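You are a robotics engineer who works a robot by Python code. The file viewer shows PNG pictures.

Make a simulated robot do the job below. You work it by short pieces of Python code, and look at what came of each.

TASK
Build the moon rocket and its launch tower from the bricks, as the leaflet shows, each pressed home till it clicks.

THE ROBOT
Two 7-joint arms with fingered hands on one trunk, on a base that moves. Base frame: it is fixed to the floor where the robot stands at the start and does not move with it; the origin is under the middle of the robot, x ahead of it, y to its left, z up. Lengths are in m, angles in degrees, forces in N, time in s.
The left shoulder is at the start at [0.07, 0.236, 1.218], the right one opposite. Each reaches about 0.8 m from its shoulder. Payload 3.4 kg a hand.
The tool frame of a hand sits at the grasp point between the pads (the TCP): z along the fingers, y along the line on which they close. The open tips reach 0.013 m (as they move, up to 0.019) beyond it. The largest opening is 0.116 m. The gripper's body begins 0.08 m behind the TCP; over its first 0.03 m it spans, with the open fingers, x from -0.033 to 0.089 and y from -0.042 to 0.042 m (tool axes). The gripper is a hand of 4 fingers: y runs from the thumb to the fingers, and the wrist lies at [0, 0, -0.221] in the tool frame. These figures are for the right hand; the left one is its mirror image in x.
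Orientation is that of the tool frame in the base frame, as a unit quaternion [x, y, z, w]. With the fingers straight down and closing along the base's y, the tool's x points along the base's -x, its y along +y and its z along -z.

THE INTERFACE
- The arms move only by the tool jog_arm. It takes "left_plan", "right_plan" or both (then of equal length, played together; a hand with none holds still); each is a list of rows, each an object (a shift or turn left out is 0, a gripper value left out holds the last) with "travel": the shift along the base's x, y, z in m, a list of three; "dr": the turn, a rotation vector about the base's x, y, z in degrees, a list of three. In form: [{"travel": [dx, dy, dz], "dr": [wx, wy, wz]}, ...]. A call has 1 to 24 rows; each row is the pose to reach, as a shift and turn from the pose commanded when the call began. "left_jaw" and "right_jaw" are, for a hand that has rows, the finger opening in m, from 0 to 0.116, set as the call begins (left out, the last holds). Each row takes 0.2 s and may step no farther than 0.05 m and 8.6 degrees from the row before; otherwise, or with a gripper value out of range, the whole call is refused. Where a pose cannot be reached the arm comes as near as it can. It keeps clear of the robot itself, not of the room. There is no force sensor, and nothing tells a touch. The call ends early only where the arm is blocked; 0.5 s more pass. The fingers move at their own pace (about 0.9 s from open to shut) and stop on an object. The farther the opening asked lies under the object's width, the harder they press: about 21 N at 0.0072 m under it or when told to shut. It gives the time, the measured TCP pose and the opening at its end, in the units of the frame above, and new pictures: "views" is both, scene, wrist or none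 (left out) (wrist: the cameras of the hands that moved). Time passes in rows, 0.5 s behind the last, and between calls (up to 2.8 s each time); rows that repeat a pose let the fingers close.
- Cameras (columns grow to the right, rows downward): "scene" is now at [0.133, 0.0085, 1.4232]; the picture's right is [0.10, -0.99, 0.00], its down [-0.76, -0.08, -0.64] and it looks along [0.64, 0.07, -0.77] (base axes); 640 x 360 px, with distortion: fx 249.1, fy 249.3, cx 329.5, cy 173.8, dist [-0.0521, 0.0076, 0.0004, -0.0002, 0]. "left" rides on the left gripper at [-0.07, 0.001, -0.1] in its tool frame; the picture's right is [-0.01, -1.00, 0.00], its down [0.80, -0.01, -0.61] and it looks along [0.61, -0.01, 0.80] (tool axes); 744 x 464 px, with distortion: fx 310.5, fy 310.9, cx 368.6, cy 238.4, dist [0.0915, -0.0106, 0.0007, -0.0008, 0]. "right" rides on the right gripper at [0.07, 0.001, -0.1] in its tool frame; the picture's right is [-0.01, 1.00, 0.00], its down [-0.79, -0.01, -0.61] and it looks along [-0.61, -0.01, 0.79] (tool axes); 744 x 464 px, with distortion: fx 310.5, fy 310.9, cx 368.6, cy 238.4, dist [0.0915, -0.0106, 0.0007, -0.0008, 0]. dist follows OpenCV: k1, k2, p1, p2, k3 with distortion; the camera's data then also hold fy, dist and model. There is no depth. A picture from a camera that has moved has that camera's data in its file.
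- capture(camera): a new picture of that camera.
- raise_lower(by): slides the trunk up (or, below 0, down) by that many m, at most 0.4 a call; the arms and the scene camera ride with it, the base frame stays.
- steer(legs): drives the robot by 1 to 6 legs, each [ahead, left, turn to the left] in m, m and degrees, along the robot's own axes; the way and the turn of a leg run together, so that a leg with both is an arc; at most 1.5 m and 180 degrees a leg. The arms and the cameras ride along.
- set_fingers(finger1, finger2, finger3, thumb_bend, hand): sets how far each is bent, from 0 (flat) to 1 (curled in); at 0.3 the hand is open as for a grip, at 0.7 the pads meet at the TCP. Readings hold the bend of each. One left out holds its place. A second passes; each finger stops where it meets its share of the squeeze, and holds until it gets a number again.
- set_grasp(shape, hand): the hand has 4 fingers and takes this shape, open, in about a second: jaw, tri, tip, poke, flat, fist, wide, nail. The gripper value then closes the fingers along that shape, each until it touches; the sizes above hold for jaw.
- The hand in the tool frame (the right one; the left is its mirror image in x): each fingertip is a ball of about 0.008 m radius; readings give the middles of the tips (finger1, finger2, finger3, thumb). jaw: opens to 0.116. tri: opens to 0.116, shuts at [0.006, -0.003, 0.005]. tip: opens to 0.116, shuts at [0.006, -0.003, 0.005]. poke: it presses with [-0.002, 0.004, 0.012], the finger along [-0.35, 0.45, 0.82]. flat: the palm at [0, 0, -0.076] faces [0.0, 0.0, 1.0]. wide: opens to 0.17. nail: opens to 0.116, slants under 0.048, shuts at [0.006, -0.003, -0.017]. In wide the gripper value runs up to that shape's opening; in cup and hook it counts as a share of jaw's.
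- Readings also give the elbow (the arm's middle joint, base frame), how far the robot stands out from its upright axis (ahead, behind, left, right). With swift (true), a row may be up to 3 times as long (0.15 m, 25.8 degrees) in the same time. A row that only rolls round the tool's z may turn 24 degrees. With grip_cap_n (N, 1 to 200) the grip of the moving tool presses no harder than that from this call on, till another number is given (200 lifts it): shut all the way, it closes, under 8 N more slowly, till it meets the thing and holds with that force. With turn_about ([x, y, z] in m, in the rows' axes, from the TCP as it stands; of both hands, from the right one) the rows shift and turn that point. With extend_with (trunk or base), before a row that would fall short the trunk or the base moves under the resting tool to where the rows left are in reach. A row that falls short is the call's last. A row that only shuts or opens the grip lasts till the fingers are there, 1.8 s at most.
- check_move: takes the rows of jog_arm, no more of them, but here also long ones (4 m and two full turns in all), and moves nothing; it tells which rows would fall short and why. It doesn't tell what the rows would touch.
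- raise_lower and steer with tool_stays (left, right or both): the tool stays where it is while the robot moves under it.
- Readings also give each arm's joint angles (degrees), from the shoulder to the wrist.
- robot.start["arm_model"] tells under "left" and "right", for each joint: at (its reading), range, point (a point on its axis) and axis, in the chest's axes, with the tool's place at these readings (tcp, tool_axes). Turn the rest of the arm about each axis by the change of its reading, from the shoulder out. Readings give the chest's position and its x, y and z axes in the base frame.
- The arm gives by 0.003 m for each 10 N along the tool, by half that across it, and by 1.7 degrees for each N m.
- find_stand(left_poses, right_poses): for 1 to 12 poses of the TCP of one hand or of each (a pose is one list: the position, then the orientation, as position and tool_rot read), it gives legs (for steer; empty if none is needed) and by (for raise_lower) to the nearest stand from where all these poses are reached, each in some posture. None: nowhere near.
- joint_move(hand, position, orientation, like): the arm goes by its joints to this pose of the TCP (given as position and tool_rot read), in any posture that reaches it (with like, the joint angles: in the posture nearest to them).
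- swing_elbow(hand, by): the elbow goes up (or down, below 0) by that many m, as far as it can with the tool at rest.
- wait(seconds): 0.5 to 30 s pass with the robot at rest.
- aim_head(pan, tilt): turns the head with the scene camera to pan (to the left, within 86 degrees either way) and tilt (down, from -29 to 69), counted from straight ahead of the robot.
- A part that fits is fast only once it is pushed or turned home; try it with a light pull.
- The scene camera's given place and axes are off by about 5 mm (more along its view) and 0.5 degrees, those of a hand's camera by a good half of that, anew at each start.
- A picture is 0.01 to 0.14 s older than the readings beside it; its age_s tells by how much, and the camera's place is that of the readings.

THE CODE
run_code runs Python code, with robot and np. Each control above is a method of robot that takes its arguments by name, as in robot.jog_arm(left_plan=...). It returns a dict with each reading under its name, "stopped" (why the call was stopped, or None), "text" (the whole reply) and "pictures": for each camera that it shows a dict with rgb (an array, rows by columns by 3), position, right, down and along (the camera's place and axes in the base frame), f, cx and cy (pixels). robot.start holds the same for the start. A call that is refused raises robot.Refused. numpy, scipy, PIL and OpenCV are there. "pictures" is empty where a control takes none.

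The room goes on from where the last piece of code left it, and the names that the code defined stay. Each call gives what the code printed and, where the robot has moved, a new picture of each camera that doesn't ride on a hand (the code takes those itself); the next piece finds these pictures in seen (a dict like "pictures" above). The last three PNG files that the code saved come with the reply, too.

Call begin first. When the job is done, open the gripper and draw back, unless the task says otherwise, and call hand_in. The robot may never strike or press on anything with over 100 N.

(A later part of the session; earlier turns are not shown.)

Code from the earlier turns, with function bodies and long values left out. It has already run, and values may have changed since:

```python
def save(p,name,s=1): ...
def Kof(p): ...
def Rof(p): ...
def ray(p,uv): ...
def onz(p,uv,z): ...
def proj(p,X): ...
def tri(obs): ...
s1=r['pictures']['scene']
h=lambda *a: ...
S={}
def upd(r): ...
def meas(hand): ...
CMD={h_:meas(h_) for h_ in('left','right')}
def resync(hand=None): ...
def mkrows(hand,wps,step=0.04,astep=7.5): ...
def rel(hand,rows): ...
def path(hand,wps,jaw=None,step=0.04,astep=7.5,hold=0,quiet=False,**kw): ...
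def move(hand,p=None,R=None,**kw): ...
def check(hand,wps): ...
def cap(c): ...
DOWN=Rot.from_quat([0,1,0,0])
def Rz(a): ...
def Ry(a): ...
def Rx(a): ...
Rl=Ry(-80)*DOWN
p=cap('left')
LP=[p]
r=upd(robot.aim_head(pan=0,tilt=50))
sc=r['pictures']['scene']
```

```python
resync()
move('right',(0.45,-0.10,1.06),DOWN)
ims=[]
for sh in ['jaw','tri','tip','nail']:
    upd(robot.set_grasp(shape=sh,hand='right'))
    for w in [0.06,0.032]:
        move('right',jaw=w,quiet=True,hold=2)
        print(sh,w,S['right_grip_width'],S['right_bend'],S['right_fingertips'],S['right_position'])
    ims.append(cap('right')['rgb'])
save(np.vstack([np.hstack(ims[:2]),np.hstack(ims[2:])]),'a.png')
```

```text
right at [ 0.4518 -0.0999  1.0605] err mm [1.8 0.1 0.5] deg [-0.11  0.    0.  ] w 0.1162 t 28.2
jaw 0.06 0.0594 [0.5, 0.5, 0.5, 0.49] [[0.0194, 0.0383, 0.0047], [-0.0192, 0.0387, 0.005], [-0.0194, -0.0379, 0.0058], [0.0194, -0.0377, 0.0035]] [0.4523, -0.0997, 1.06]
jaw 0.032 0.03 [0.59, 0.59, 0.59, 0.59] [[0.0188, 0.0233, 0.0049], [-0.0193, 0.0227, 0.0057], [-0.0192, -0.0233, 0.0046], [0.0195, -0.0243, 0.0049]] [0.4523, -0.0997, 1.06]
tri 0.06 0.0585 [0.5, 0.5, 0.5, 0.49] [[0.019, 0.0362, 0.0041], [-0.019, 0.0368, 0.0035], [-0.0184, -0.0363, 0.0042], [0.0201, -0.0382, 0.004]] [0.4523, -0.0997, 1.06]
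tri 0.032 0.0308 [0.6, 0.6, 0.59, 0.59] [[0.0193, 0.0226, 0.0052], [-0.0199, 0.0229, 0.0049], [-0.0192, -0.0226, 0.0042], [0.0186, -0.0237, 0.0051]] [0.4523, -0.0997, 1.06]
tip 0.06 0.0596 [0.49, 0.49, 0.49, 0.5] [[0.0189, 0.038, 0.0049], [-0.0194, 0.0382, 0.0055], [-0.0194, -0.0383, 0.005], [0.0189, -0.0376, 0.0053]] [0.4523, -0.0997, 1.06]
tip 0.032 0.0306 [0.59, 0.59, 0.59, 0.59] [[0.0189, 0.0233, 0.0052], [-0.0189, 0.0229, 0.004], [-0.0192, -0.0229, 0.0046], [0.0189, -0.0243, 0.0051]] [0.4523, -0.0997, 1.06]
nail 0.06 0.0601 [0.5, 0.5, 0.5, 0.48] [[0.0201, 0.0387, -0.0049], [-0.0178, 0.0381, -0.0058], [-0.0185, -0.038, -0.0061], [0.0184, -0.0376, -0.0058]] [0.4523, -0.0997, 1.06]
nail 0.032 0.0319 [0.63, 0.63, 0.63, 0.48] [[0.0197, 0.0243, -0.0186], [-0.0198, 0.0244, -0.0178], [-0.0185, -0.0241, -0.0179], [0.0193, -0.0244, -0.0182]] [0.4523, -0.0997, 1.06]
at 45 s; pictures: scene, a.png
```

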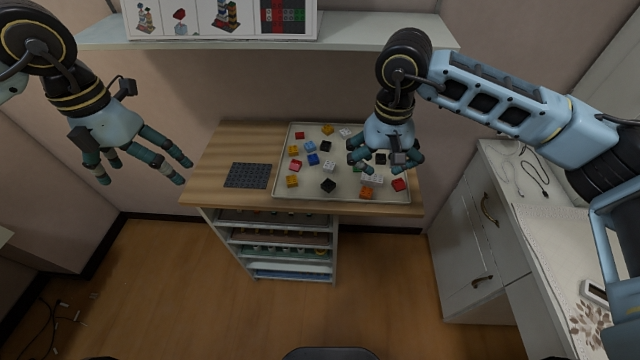

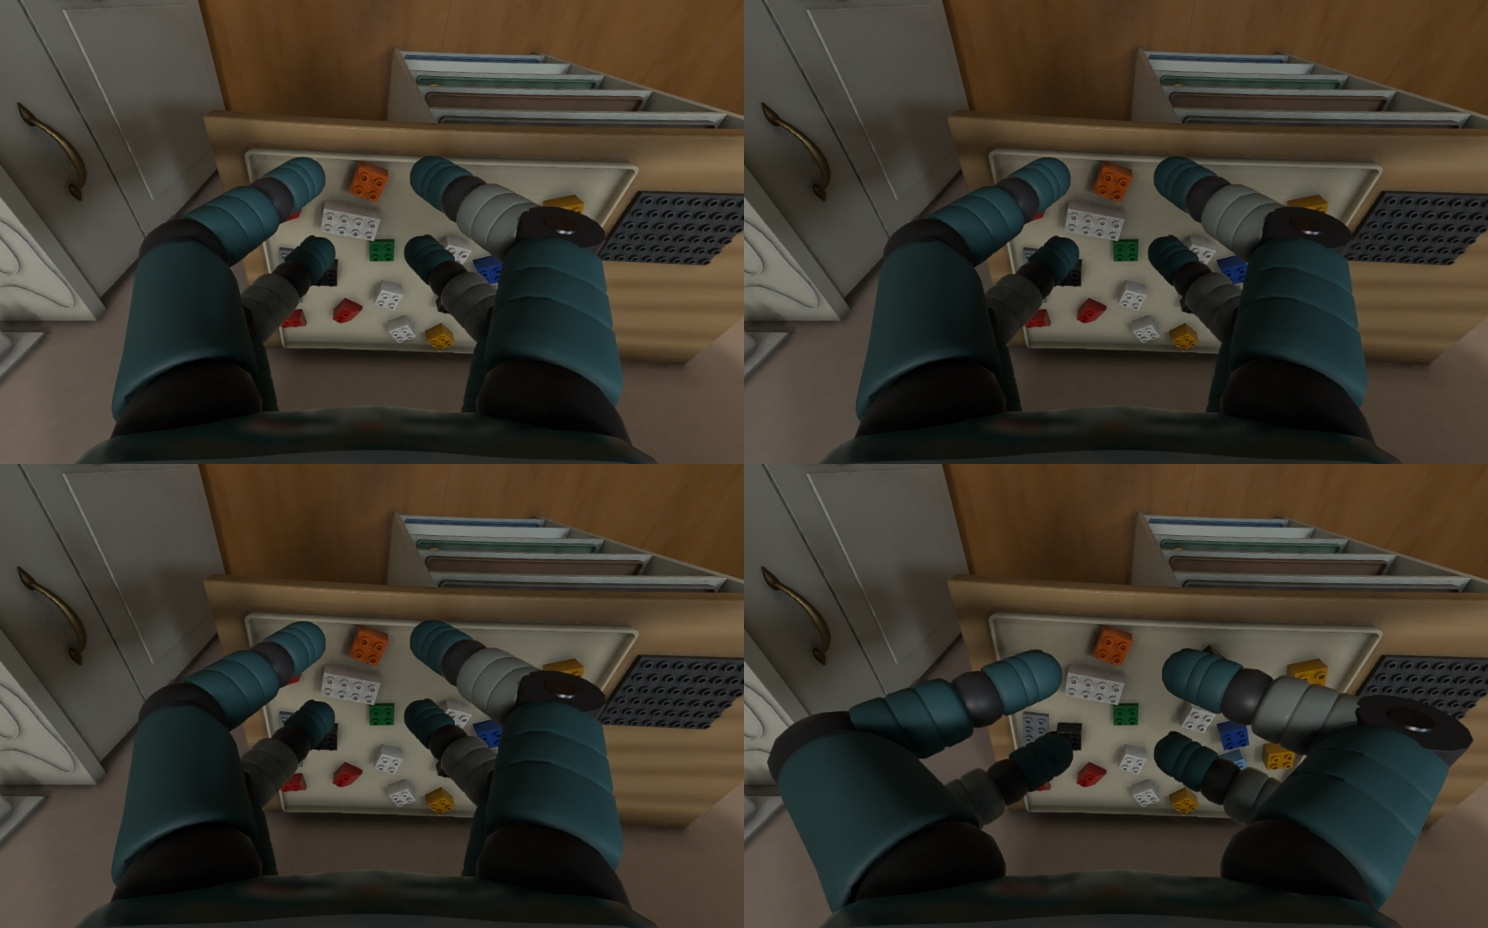

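```python
ims=[]
for sh in ['tip','tri']:
    upd(robot.set_grasp(shape=sh,hand='right'))
    for w in [0.02,0.01,0.0]:
        move('right',jaw=w,quiet=True,hold=2)
        print(sh,w,S['right_grip_width'],S['right_bend'],S['right_fingertips'],S['right_position'])
    ims.append(cap('right')['rgb'])
for sh in ['poke','fist']:
    upd(robot.set_grasp(shape=sh,hand='right'))
    print(sh,S['right_grip_width'],S['right_bend'],S['right_fingertips'],S['right_position'])
    ims.append(cap('right')['rgb'])
save(np.vstack([np.hstack(ims[:2]),np.hstack(ims[2:])]),'a.png')
```

```text
tip 0.02 0.0193 [0.63, 0.63, 0.64, 0.63] [[0.0186, 0.0182, 0.0051], [-0.019, 0.018, 0.0053], [-0.0195, -0.0167, 0.0049], [0.0191, -0.0178, 0.0037]] [0.4523, -0.0997, 1.06]
tip 0.01 0.01 [0.67, 0.67, 0.67, 0.66] [[0.0191, 0.0126, 0.005], [-0.0193, 0.0135, 0.0052], [-0.0191, -0.0132, 0.0047], [0.0195, -0.0128, 0.0039]] [0.4523, -0.0997, 1.06]
tip 0.0 0.0003 [0.72, 0.72, 0.72, 0.72] [[0.0192, 0.0052, 0.0045], [-0.0195, 0.0054, 0.0042], [-0.0195, -0.0057, 0.0041], [0.0198, -0.0048, 0.0029]] [0.4523, -0.0997, 1.06]
tri 0.02 0.02 [0.63, 0.63, 0.63, 0.63] [[0.0194, 0.0182, 0.0049], [-0.0185, 0.0178, 0.004], [-0.0192, -0.0175, 0.0054], [0.0187, -0.0178, 0.0046]] [0.4523, -0.0997, 1.06]
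tri 0.01 0.0097 [0.67, 0.67, 0.67, 0.66] [[0.0195, 0.012, 0.0043], [-0.0189, 0.012, 0.0038], [-0.0194, -0.0123, 0.0044], [0.019, -0.0131, 0.005]] [0.4523, -0.0997, 1.06]
tri 0.0 0.0002 [0.71, 0.71, 0.72, 0.71] [[0.0196, 0.0054, 0.0044], [-0.0189, 0.0055, 0.0045], [-0.0193, -0.0055, 0.0041], [0.0201, -0.0041, 0.004]] [0.4523, -0.0997, 1.06]
poke 0.0002 [0.72, 0.73, 0.73, 0.23] [[0.0188, 0.0127, -0.0172], [-0.0197, 0.0116, -0.0172], [-0.0193, -0.0115, -0.0165], [0.0017, 0.0024, 0.0056]] [0.4523, -0.0997, 1.06]
fist 0.0002 [0.79, 0.69, 0.7, 0.7] [[0.0187, -0.0145, 0.0018], [-0.0186, 0.0047, 0.0112], [-0.0189, -0.0028, 0.01], [0.008, -0.002, 0.006]] [0.4523, -0.0998, 1.06]
at 60 s; pictures: scene, a.png
```

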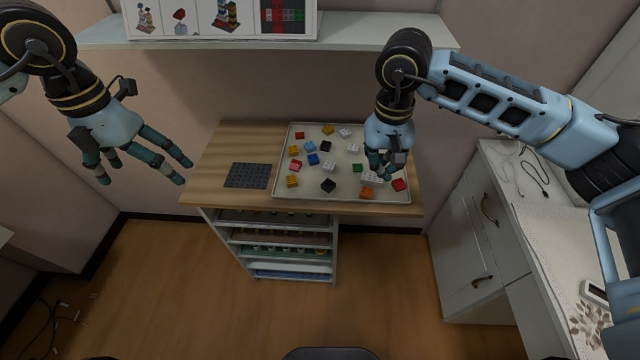

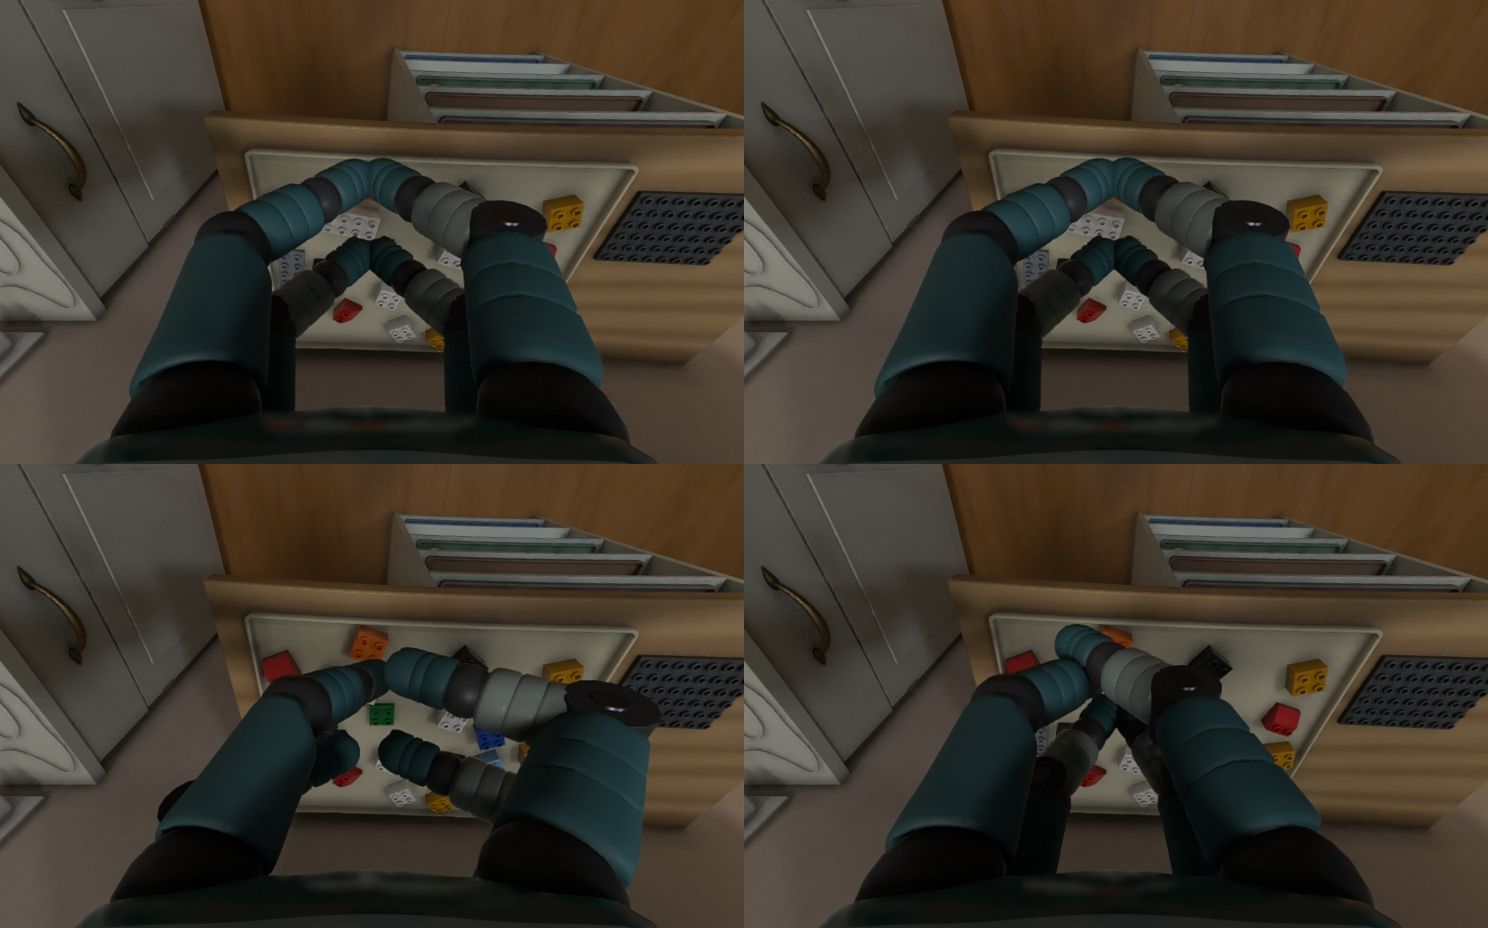

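```python
upd(robot.set_grasp(shape='wide',hand='right'))
def snap(c):
    p=cap(c); p=dict(p)
    if c!='scene':
        p['tcp']=np.array(S[c+'_position']); p['rot']=np.array(S[c+'_tool_rot']); p['cmd']=(CMD[c][0].copy(),CMD[c][1].as_quat())
    p['cam']=c
    return p
V=[]
for i,pos in enumerate([(0.53,-0.10,1.0),(0.53,0.05,1.0),(0.53,0.20,0.95)]):
    move('right',pos,DOWN)
    V.append(snap('right')); save(V[-1]['rgb'][::-1,::-1],f'v{i}.png',2)
```

```text
right at [ 0.5341 -0.0968  1.0009] err mm [4.1 3.2 0.9] deg [-0.11  0.34  0.  ] w 0.1686 t 61.8
right at [0.5335 0.0503 1.0001] err mm [3.5 0.3 0.1] deg [-0.23  0.23  0.  ] w 0.1686 t 63.1
right at [0.5337 0.1082 0.9823] err mm [  3.7 -91.8  32.3] deg [-0.11  0.11  0.  ] w 0.1686 t 65.0
at 65 s; pictures: scene, v0.png, v1.png, v2.png
```

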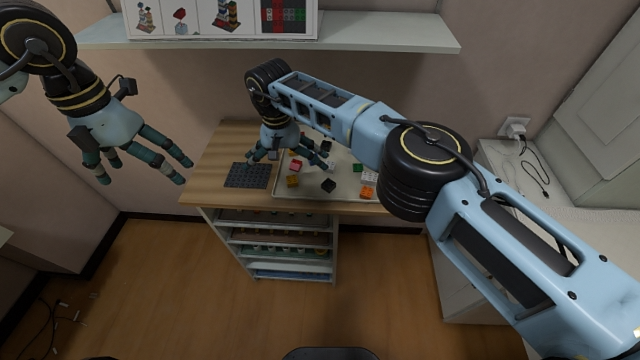

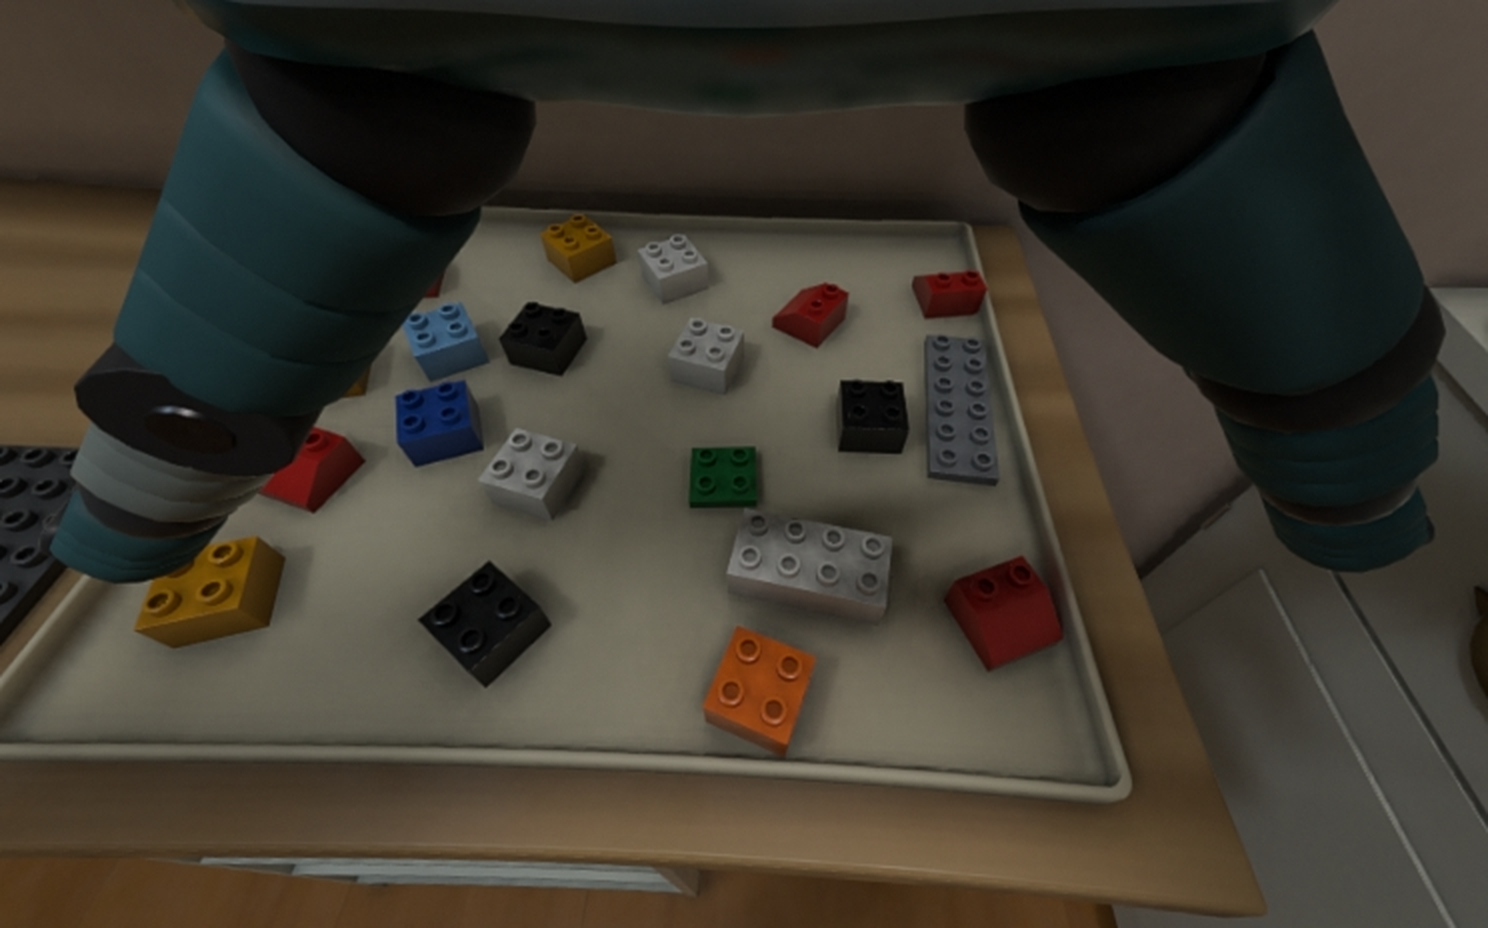

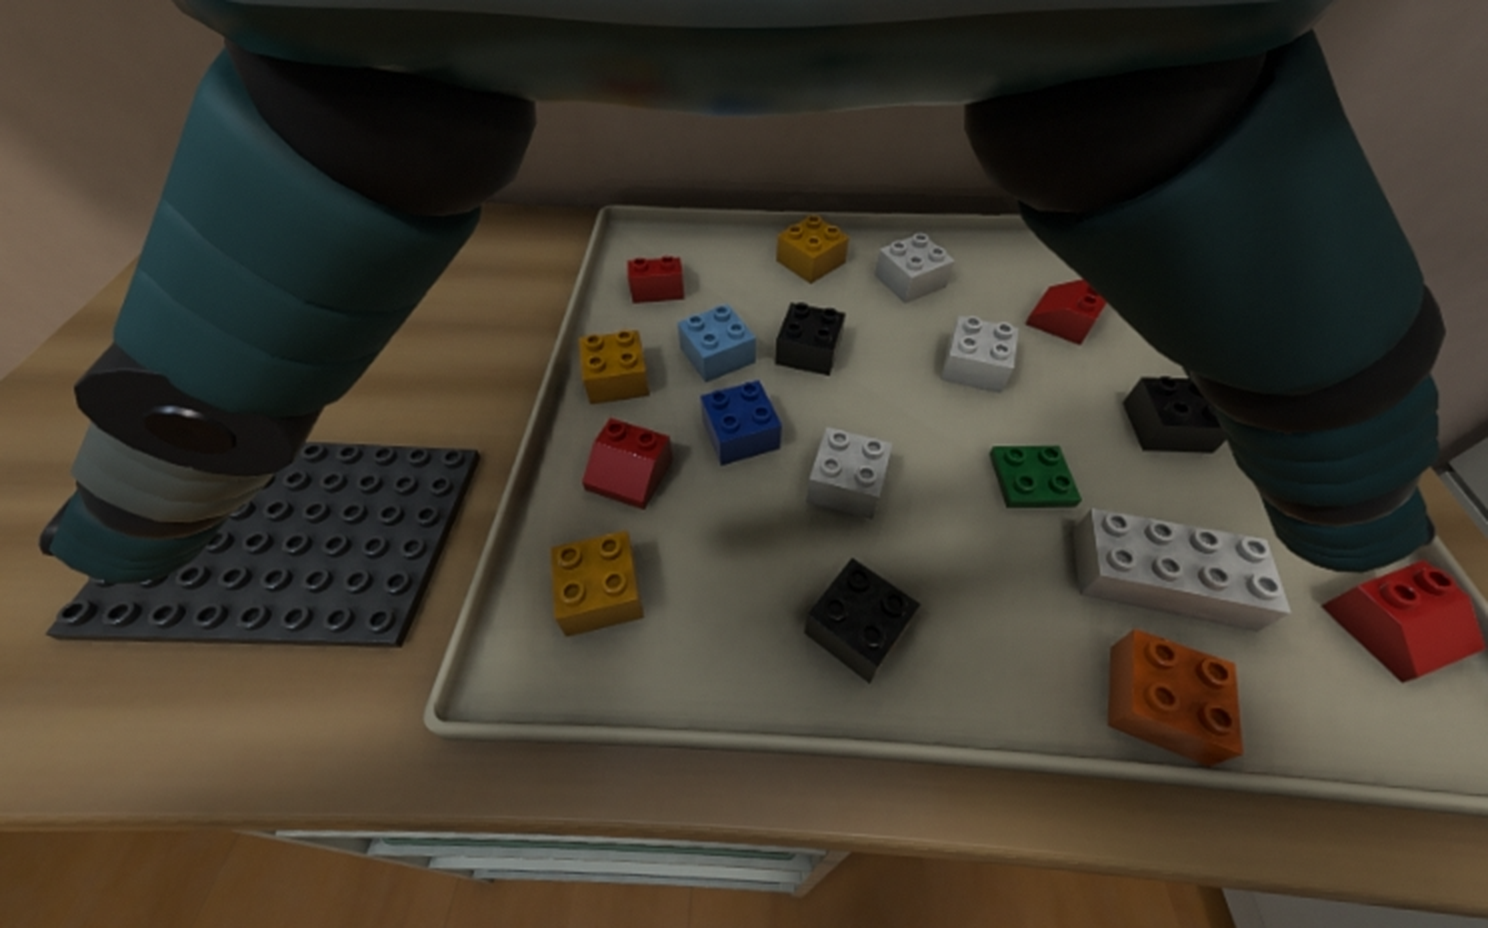

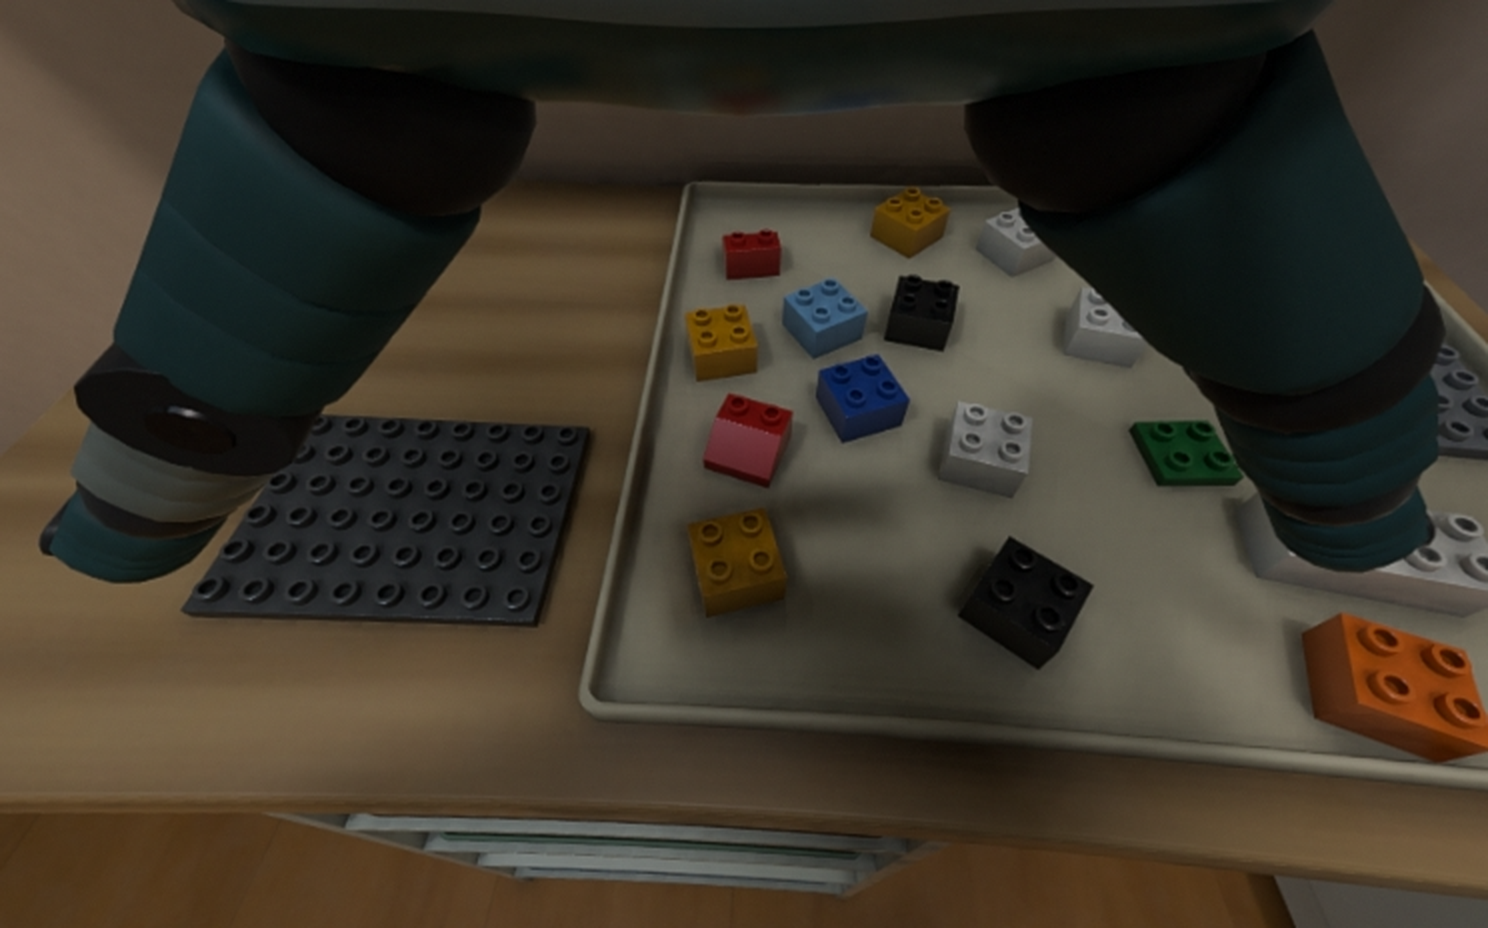

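```python
print(S['right_joint angles'],S['right_elbow'])
resync()
check('right',[((0.53,0.2,0.95),DOWN)])
print('shelf',onz(sc,(459,48),1.222),onz(sc,(200,41),1.222),onz(s1,h(311,450),1.222),onz(s1,h(935,520),1.222))
print(tri([(sc,(318,41)),(s1,h(731,494))]))
f=lambda x,y:(743-((x+0.5)/2-0.5),463-((y+0.5)/2-0.5))
def T(n,*o): 
    X,e=tri([(V[i],f(*uv)) for i,uv in o]); print(n,X,np.round(e,2)); return X
a=T('w24 stud',(0,(749,555)),(1,(1120,556))); b=T('w24 stud',(0,(868,580)),(1,(1268,585))); print(np.linalg.norm(a-b)/3)
a=T('orange top',(0,(738,628)),(1,(1133,630)),(2,(1340,614)))
a=T('yel top',(0,(255,535)),(1,(627,531)),(2,(766,509)))
a=T('yel bot',(0,(270,625)),(1,(643,617)),(2,(786,597)))
a=T('white bot',(0,(549,519)),(1,(874,517)),(2,(1014,496)))
a=T('white top',(0,(546,492)),(1,(879,489)),(2,(1025,467)))
a=T('plate',(1,(402,641)),(2,(539,620))); b=T('plate',(1,(47,633)),(2,(183,609)));c=T('plate',(1,(479,451)),(2,(590,428)))
print(np.linalg.norm(a-b),np.linalg.norm(a-c))
```

```text
[87.0, -22.3, -89.5, 27.0, -92.7, 88.2, 139.4] [0.3118, -0.1042, 1.2156]
right hand would fall short: row 1 (row 1: joint 2 at its end (1 is at the shoulder); short by 0.093 m and 0.0 degrees; no clear posture reaches the last pose from here; it does with the base 0.071 m ahead and 0.071 to the left; it does with the tool turned by [21.0, -21.0, 0.0] degrees about the base axes; with extend_with the robot looks for a place from which the rows are in reach)
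right fingertips at the last pose, as now bent (base frame): [[0.51, 0.294, 0.961], [0.548, 0.294, 0.961], [0.548, 0.106, 0.96], [0.511, 0.107, 0.959]]
shelf [ 0.6417 -0.2608  1.222 ] [0.6758 0.2742 1.222 ] [0.7078 0.6182 1.222 ] [ 0.657  -0.1841  1.222 ]
(array([0.7533, 0.0286, 1.1877]), [0.11253704605537297, 0.10389201802174351])
w24 stud [ 0.5832 -0.0983  0.8722] [0.15 0.15]
w24 stud [ 0.5707 -0.1448  0.8747] [0.37 0.39]
0.01606330862791978
orange top [ 0.5548 -0.094   0.8675] [0.16 0.64 0.62]
yel top [0.5967 0.101  0.8691] [1.36 0.97 1.53]
yel bot [0.5672 0.0935 0.8496] [0.79 0.53 0.77]
white bot [ 0.6124 -0.0077  0.8529] [0.64 1.42 1.31]
white top [ 0.6181 -0.0087  0.8668] [0.49 1.19 1.25]
plate [0.5632 0.1931 0.8388] [0.45 0.46]
plate [0.5727 0.3316 0.8368] [0.43 0.44]
plate [0.6629 0.1879 0.8383] [0.04 0.04]
0.1388407837516635 0.09976063639111445
at 65 s; pictures: scene
```

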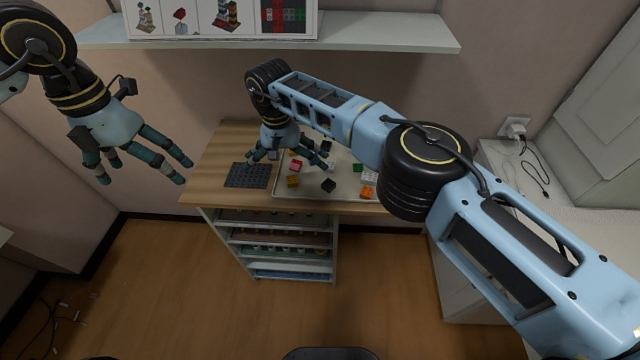

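```python
def path(hand,wps,jaw=None,step=0.04,astep=7.5,hold=0,quiet=False,**kw):
    global LAST_OK
    rows=mkrows(hand,wps,step,astep); rows+= [rows[-1]]*hold
    LAST_OK=True
    while rows:
        ch,rows=rows[:22],rows[22:]
        a={hand+'_plan':rel(hand,ch)}
        if jaw is not None: a[hand+'_jaw']=float(jaw); jaw=None
        r=upd(robot.jog_arm(**a,**kw))
        CMD[hand]=ch[-1]
        extra=[l for l in r['text'].split('\n') if l.split(':')[0] not in r]
        if extra and any(l.strip() for l in extra): print('NOTE',extra)
        if r.get('stopped') or 'short' in r['text']:
            print([k+': '+str(v) for k,v in r.items() if k not in KEYS0]); LAST_OK=False; resync(hand); break
    p,R=meas(hand); e=p-CMD[hand][0]; er=(R*CMD[hand][1].inv()).as_rotvec(degrees=True)
    if not quiet: print(hand,'at',p,'err mm',np.round(e*1000,1),'deg',np.round(er,2),'w',S[hand+'_grip_width'],'t',S['time_s'])
    if not LAST_OK: raise RuntimeError('move fell short or was stopped')
    return r
KEYS0=set(robot.start.keys())
print([ (k,S[k]) for k in S if k not in KEYS0])
upd(robot.set_grasp(shape='jaw',hand='right'))
move('right',(0.36,-0.2,1.02),DOWN)
move('left',(0.33,0.30,1.03),DOWN)
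r=upd(robot.aim_head(pan=55,tilt=45)); save(r['pictures']['scene'],'s.png',1.5)
r=upd(robot.aim_head(pan=0,tilt=68))
```

```text
[("left joints allow a turn about the tool's z of", [120.0, -220.0]), ("right joints allow a turn about the tool's z of", [30.0, -310.0]), ('right hand out of reach, approached as far as the arm can', 'row 2 (row 2: joint 2 at its end (1 is at the shoulder); short by 0.018 m and 0.0 degrees)')]
right at [ 0.3608 -0.2013  1.018 ] err mm [ 0.8 -1.3 -2. ] deg [ 0.   -0.11 -0.11] w 0.1161 t 69.3
left at [0.3283 0.3001 1.0279] err mm [-1.7  0.1 -2.1] deg [ 0.23 -0.23  0.34] w 0.1157 t 70.4
at 74 s; pictures: scene, s.png
```

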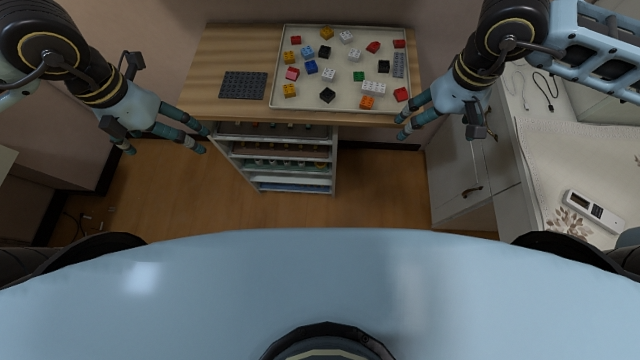

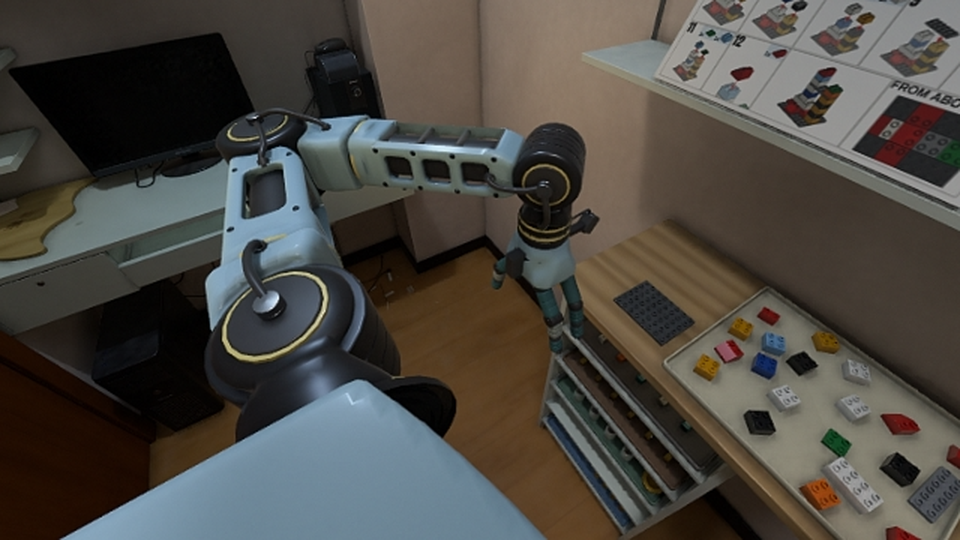

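```python
print(onz(sc,(333,284),0.0),onz(sc,(250,279),0.0),onz(sc,(330,347),0.15),onz(sc,(330,347),0.25))
r=upd(robot.aim_head(pan=0,tilt=55))
r=upd(robot.steer(legs=[[0.0,0.17,0],[0.15,0,0]])); print(r['text']); resync()
```

```text
[ 0.5416 -0.0189  0.    ] [0.5653 0.4461 0.    ] [ 0.2345 -0.0021  0.15  ] [ 0.2265 -0.0019  0.25  ]
time_s: 78.2
left_position: [0.4757, 0.4702, 1.0283]
left_tool_rot: [-0.004, 1.0, 0.001, 0.001]
left_grip_width: 0.1157
left_shape: jaw
left_bend: [0.3, 0.3, 0.3, 0.29]
left_fingertips: [[-0.0182, 0.0663, 0.0053], [0.0184, 0.0653, 0.0056], [0.0188, -0.0664, 0.005], [-0.0193, -0.0666, 0.0058]]
left_joint angles: [95.6, 88.6, -91.4, 137.4, -87.0, 92.7, -40.7]
left_elbow: [0.2535, 0.6808, 1.2354]
right_position: [0.5094, -0.0296, 1.0181]
right_tool_rot: [0.0, 1.0, 0.0, 0.001]
right_grip_width: 0.1161
right_shape: jaw
right_bend: [0.3, 0.29, 0.3, 0.3]
right_fingertips: [[0.0186, 0.0662, 0.0045], [-0.0193, 0.0659, 0.0053], [-0.0192, -0.0657, 0.0056], [0.0188, -0.0661, 0.0056]]
right_joint angles: [86.4, 64.2, -84.6, 131.5, -89.9, 92.6, 157.2]
right_elbow: [0.3637, -0.2978, 1.2253]
trunk travel left (down, up): [-0.739, 0.201]
robot x, y, heading: [0.1496, 0.1699, -0.1]
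stands out: [0.423, 0.263, 0.574, 0.531]
chest position: [0.1481, 0.1706, 1.2316]
chest axes: [[1.0, 0.0016, -0.001], [-0.0016, 1.0, -0.0003], [0.001, 0.0003, 1.0]]
head pan, tilt: [0.0, 55.0]
at 78 s; pictures: scene
```

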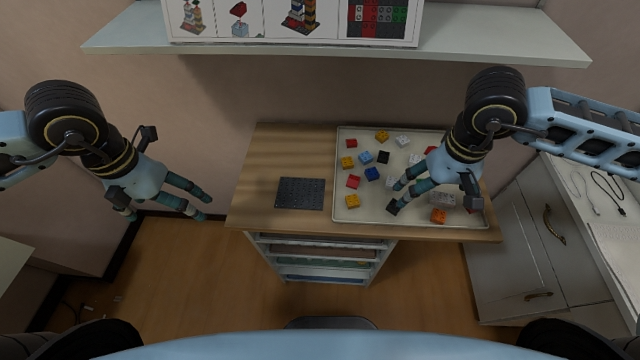

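```python
def HR(yaw,tilt): return Rz(yaw)*Ry(-tilt)*DOWN
PIN=np.array([0.019,0,0.005])
def tcpf(p,R): return np.array(p,float)-R.apply(PIN)
sc2=seen['scene']
print('shelf',tri([(sc,(459,48)),(sc2,(592,62))]),tri([(sc,(318,41)),(sc2,(418,46))]),tri([(s1,h(311,450)),(sc2,(82,47))]),tri([(sc,(459,53)),(sc2,(589,68))]))
upd(robot.set_grasp(shape='wide',hand='right'))
PC=np.array([0.603,0.252,0.852])
poses=[(0,25,(0,0,0.07)),(45,25,(0,0,0.07)),(90,30,(0,0,0.06)),(90,10,(0,0,0.05)),(120,20,(0,0,0.06))]
check('right',[(tcpf(PC+o,HR(y,t)),HR(y,t)) for y,t,o in poses])
```

```text
shelf (array([ 0.6486, -0.2643,  1.2189]), [0.12199585568090346, 0.16757967073947405]) (array([0.6791, 0.0246, 1.2185]), [0.6539897578903011, 0.8581056810337677]) (array([0.5722, 0.4767, 1.2831]), [1.9110525872804893, 2.885750391391622]) (array([ 0.6483, -0.2681,  1.2085]), [0.27642379229847563, 0.3758904578916574])
every row is in reach
right fingertips at the last pose, as now bent (base frame): [[0.526, 0.201, 0.927], [0.507, 0.23, 0.942], [0.667, 0.323, 0.94], [0.688, 0.293, 0.929]]
at 79 s; pictures: scene
```

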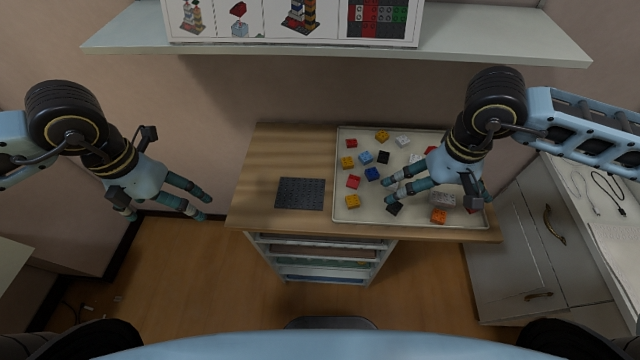

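```python
def shelf_clear(p,R):
    # distance of wrist/hand axis points to the shelf slab (and leaflet above it)
    best=9
    for d,rad in [(0.221,0.06),(0.17,0.04),(0.11,0.05)]:
        w=np.array(p)-R.apply([0,0,d])
        xf=0.648+(w[1]+0.265)*0.062
        dx=max(xf-w[0],0); dz=max(1.205-w[2],0)
        best=min(best,np.hypot(dx,dz)-rad)
    return best
def go(p,R,**kw):
    return gopath([(p,R)],**kw)
def gopath(wps,**kw):
    w2=[(tcpf(w[0],w[1]),w[1])+tuple(w[2:]) for w in wps]
    c=min(shelf_clear(a,b) for a,b in mkrows('right',w2,0.01,3))
    if c<0.005: raise RuntimeError('shelf clearance %.3f'%c)
    return path('right',w2,**kw)
CAL=[]
for i,(y,t,o) in enumerate(poses):
    go(PC+o,HR(y,t)); CAL.append(snap('right'))
save(np.vstack([np.hstack([CAL[0]['rgb'][::-1,::-1],CAL[1]['rgb'][::-1,::-1]]),np.hstack([CAL[2]['rgb'][::-1,::-1],CAL[3]['rgb'][::-1,::-1]])]),'a.png')
save(CAL[3]['rgb'][::-1,::-1][130:400,200:560],'b.png',4)
```

```text
right at [0.6175 0.2497 0.9357] err mm [-0.6 -2.3  1.1] deg [-0.05  0.04  0.22] w 0.1699 t 81.3
right at [0.6125 0.2615 0.9345] err mm [-1.2 -1.2 -0.1] deg [-0.2   0.01  0.38] w 0.1699 t 83.0
right at [0.6037 0.2662 0.9253] err mm [ 0.7  0.2 -0.5] deg [0.16 0.11 0.2 ] w 0.1699 t 85.2
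right at [0.603  0.2693 0.9095] err mm [ 0.  -0.5 -0.7] deg [0.06 0.48 0.12] w 0.1699 t 86.3
right at [0.5947 0.2664 0.9223] err mm [-0.2  0.4 -0.9] deg [-0.08  0.25  0.09] w 0.1699 t 88.0
at 88 s; pictures: scene, a.png, b.png
```

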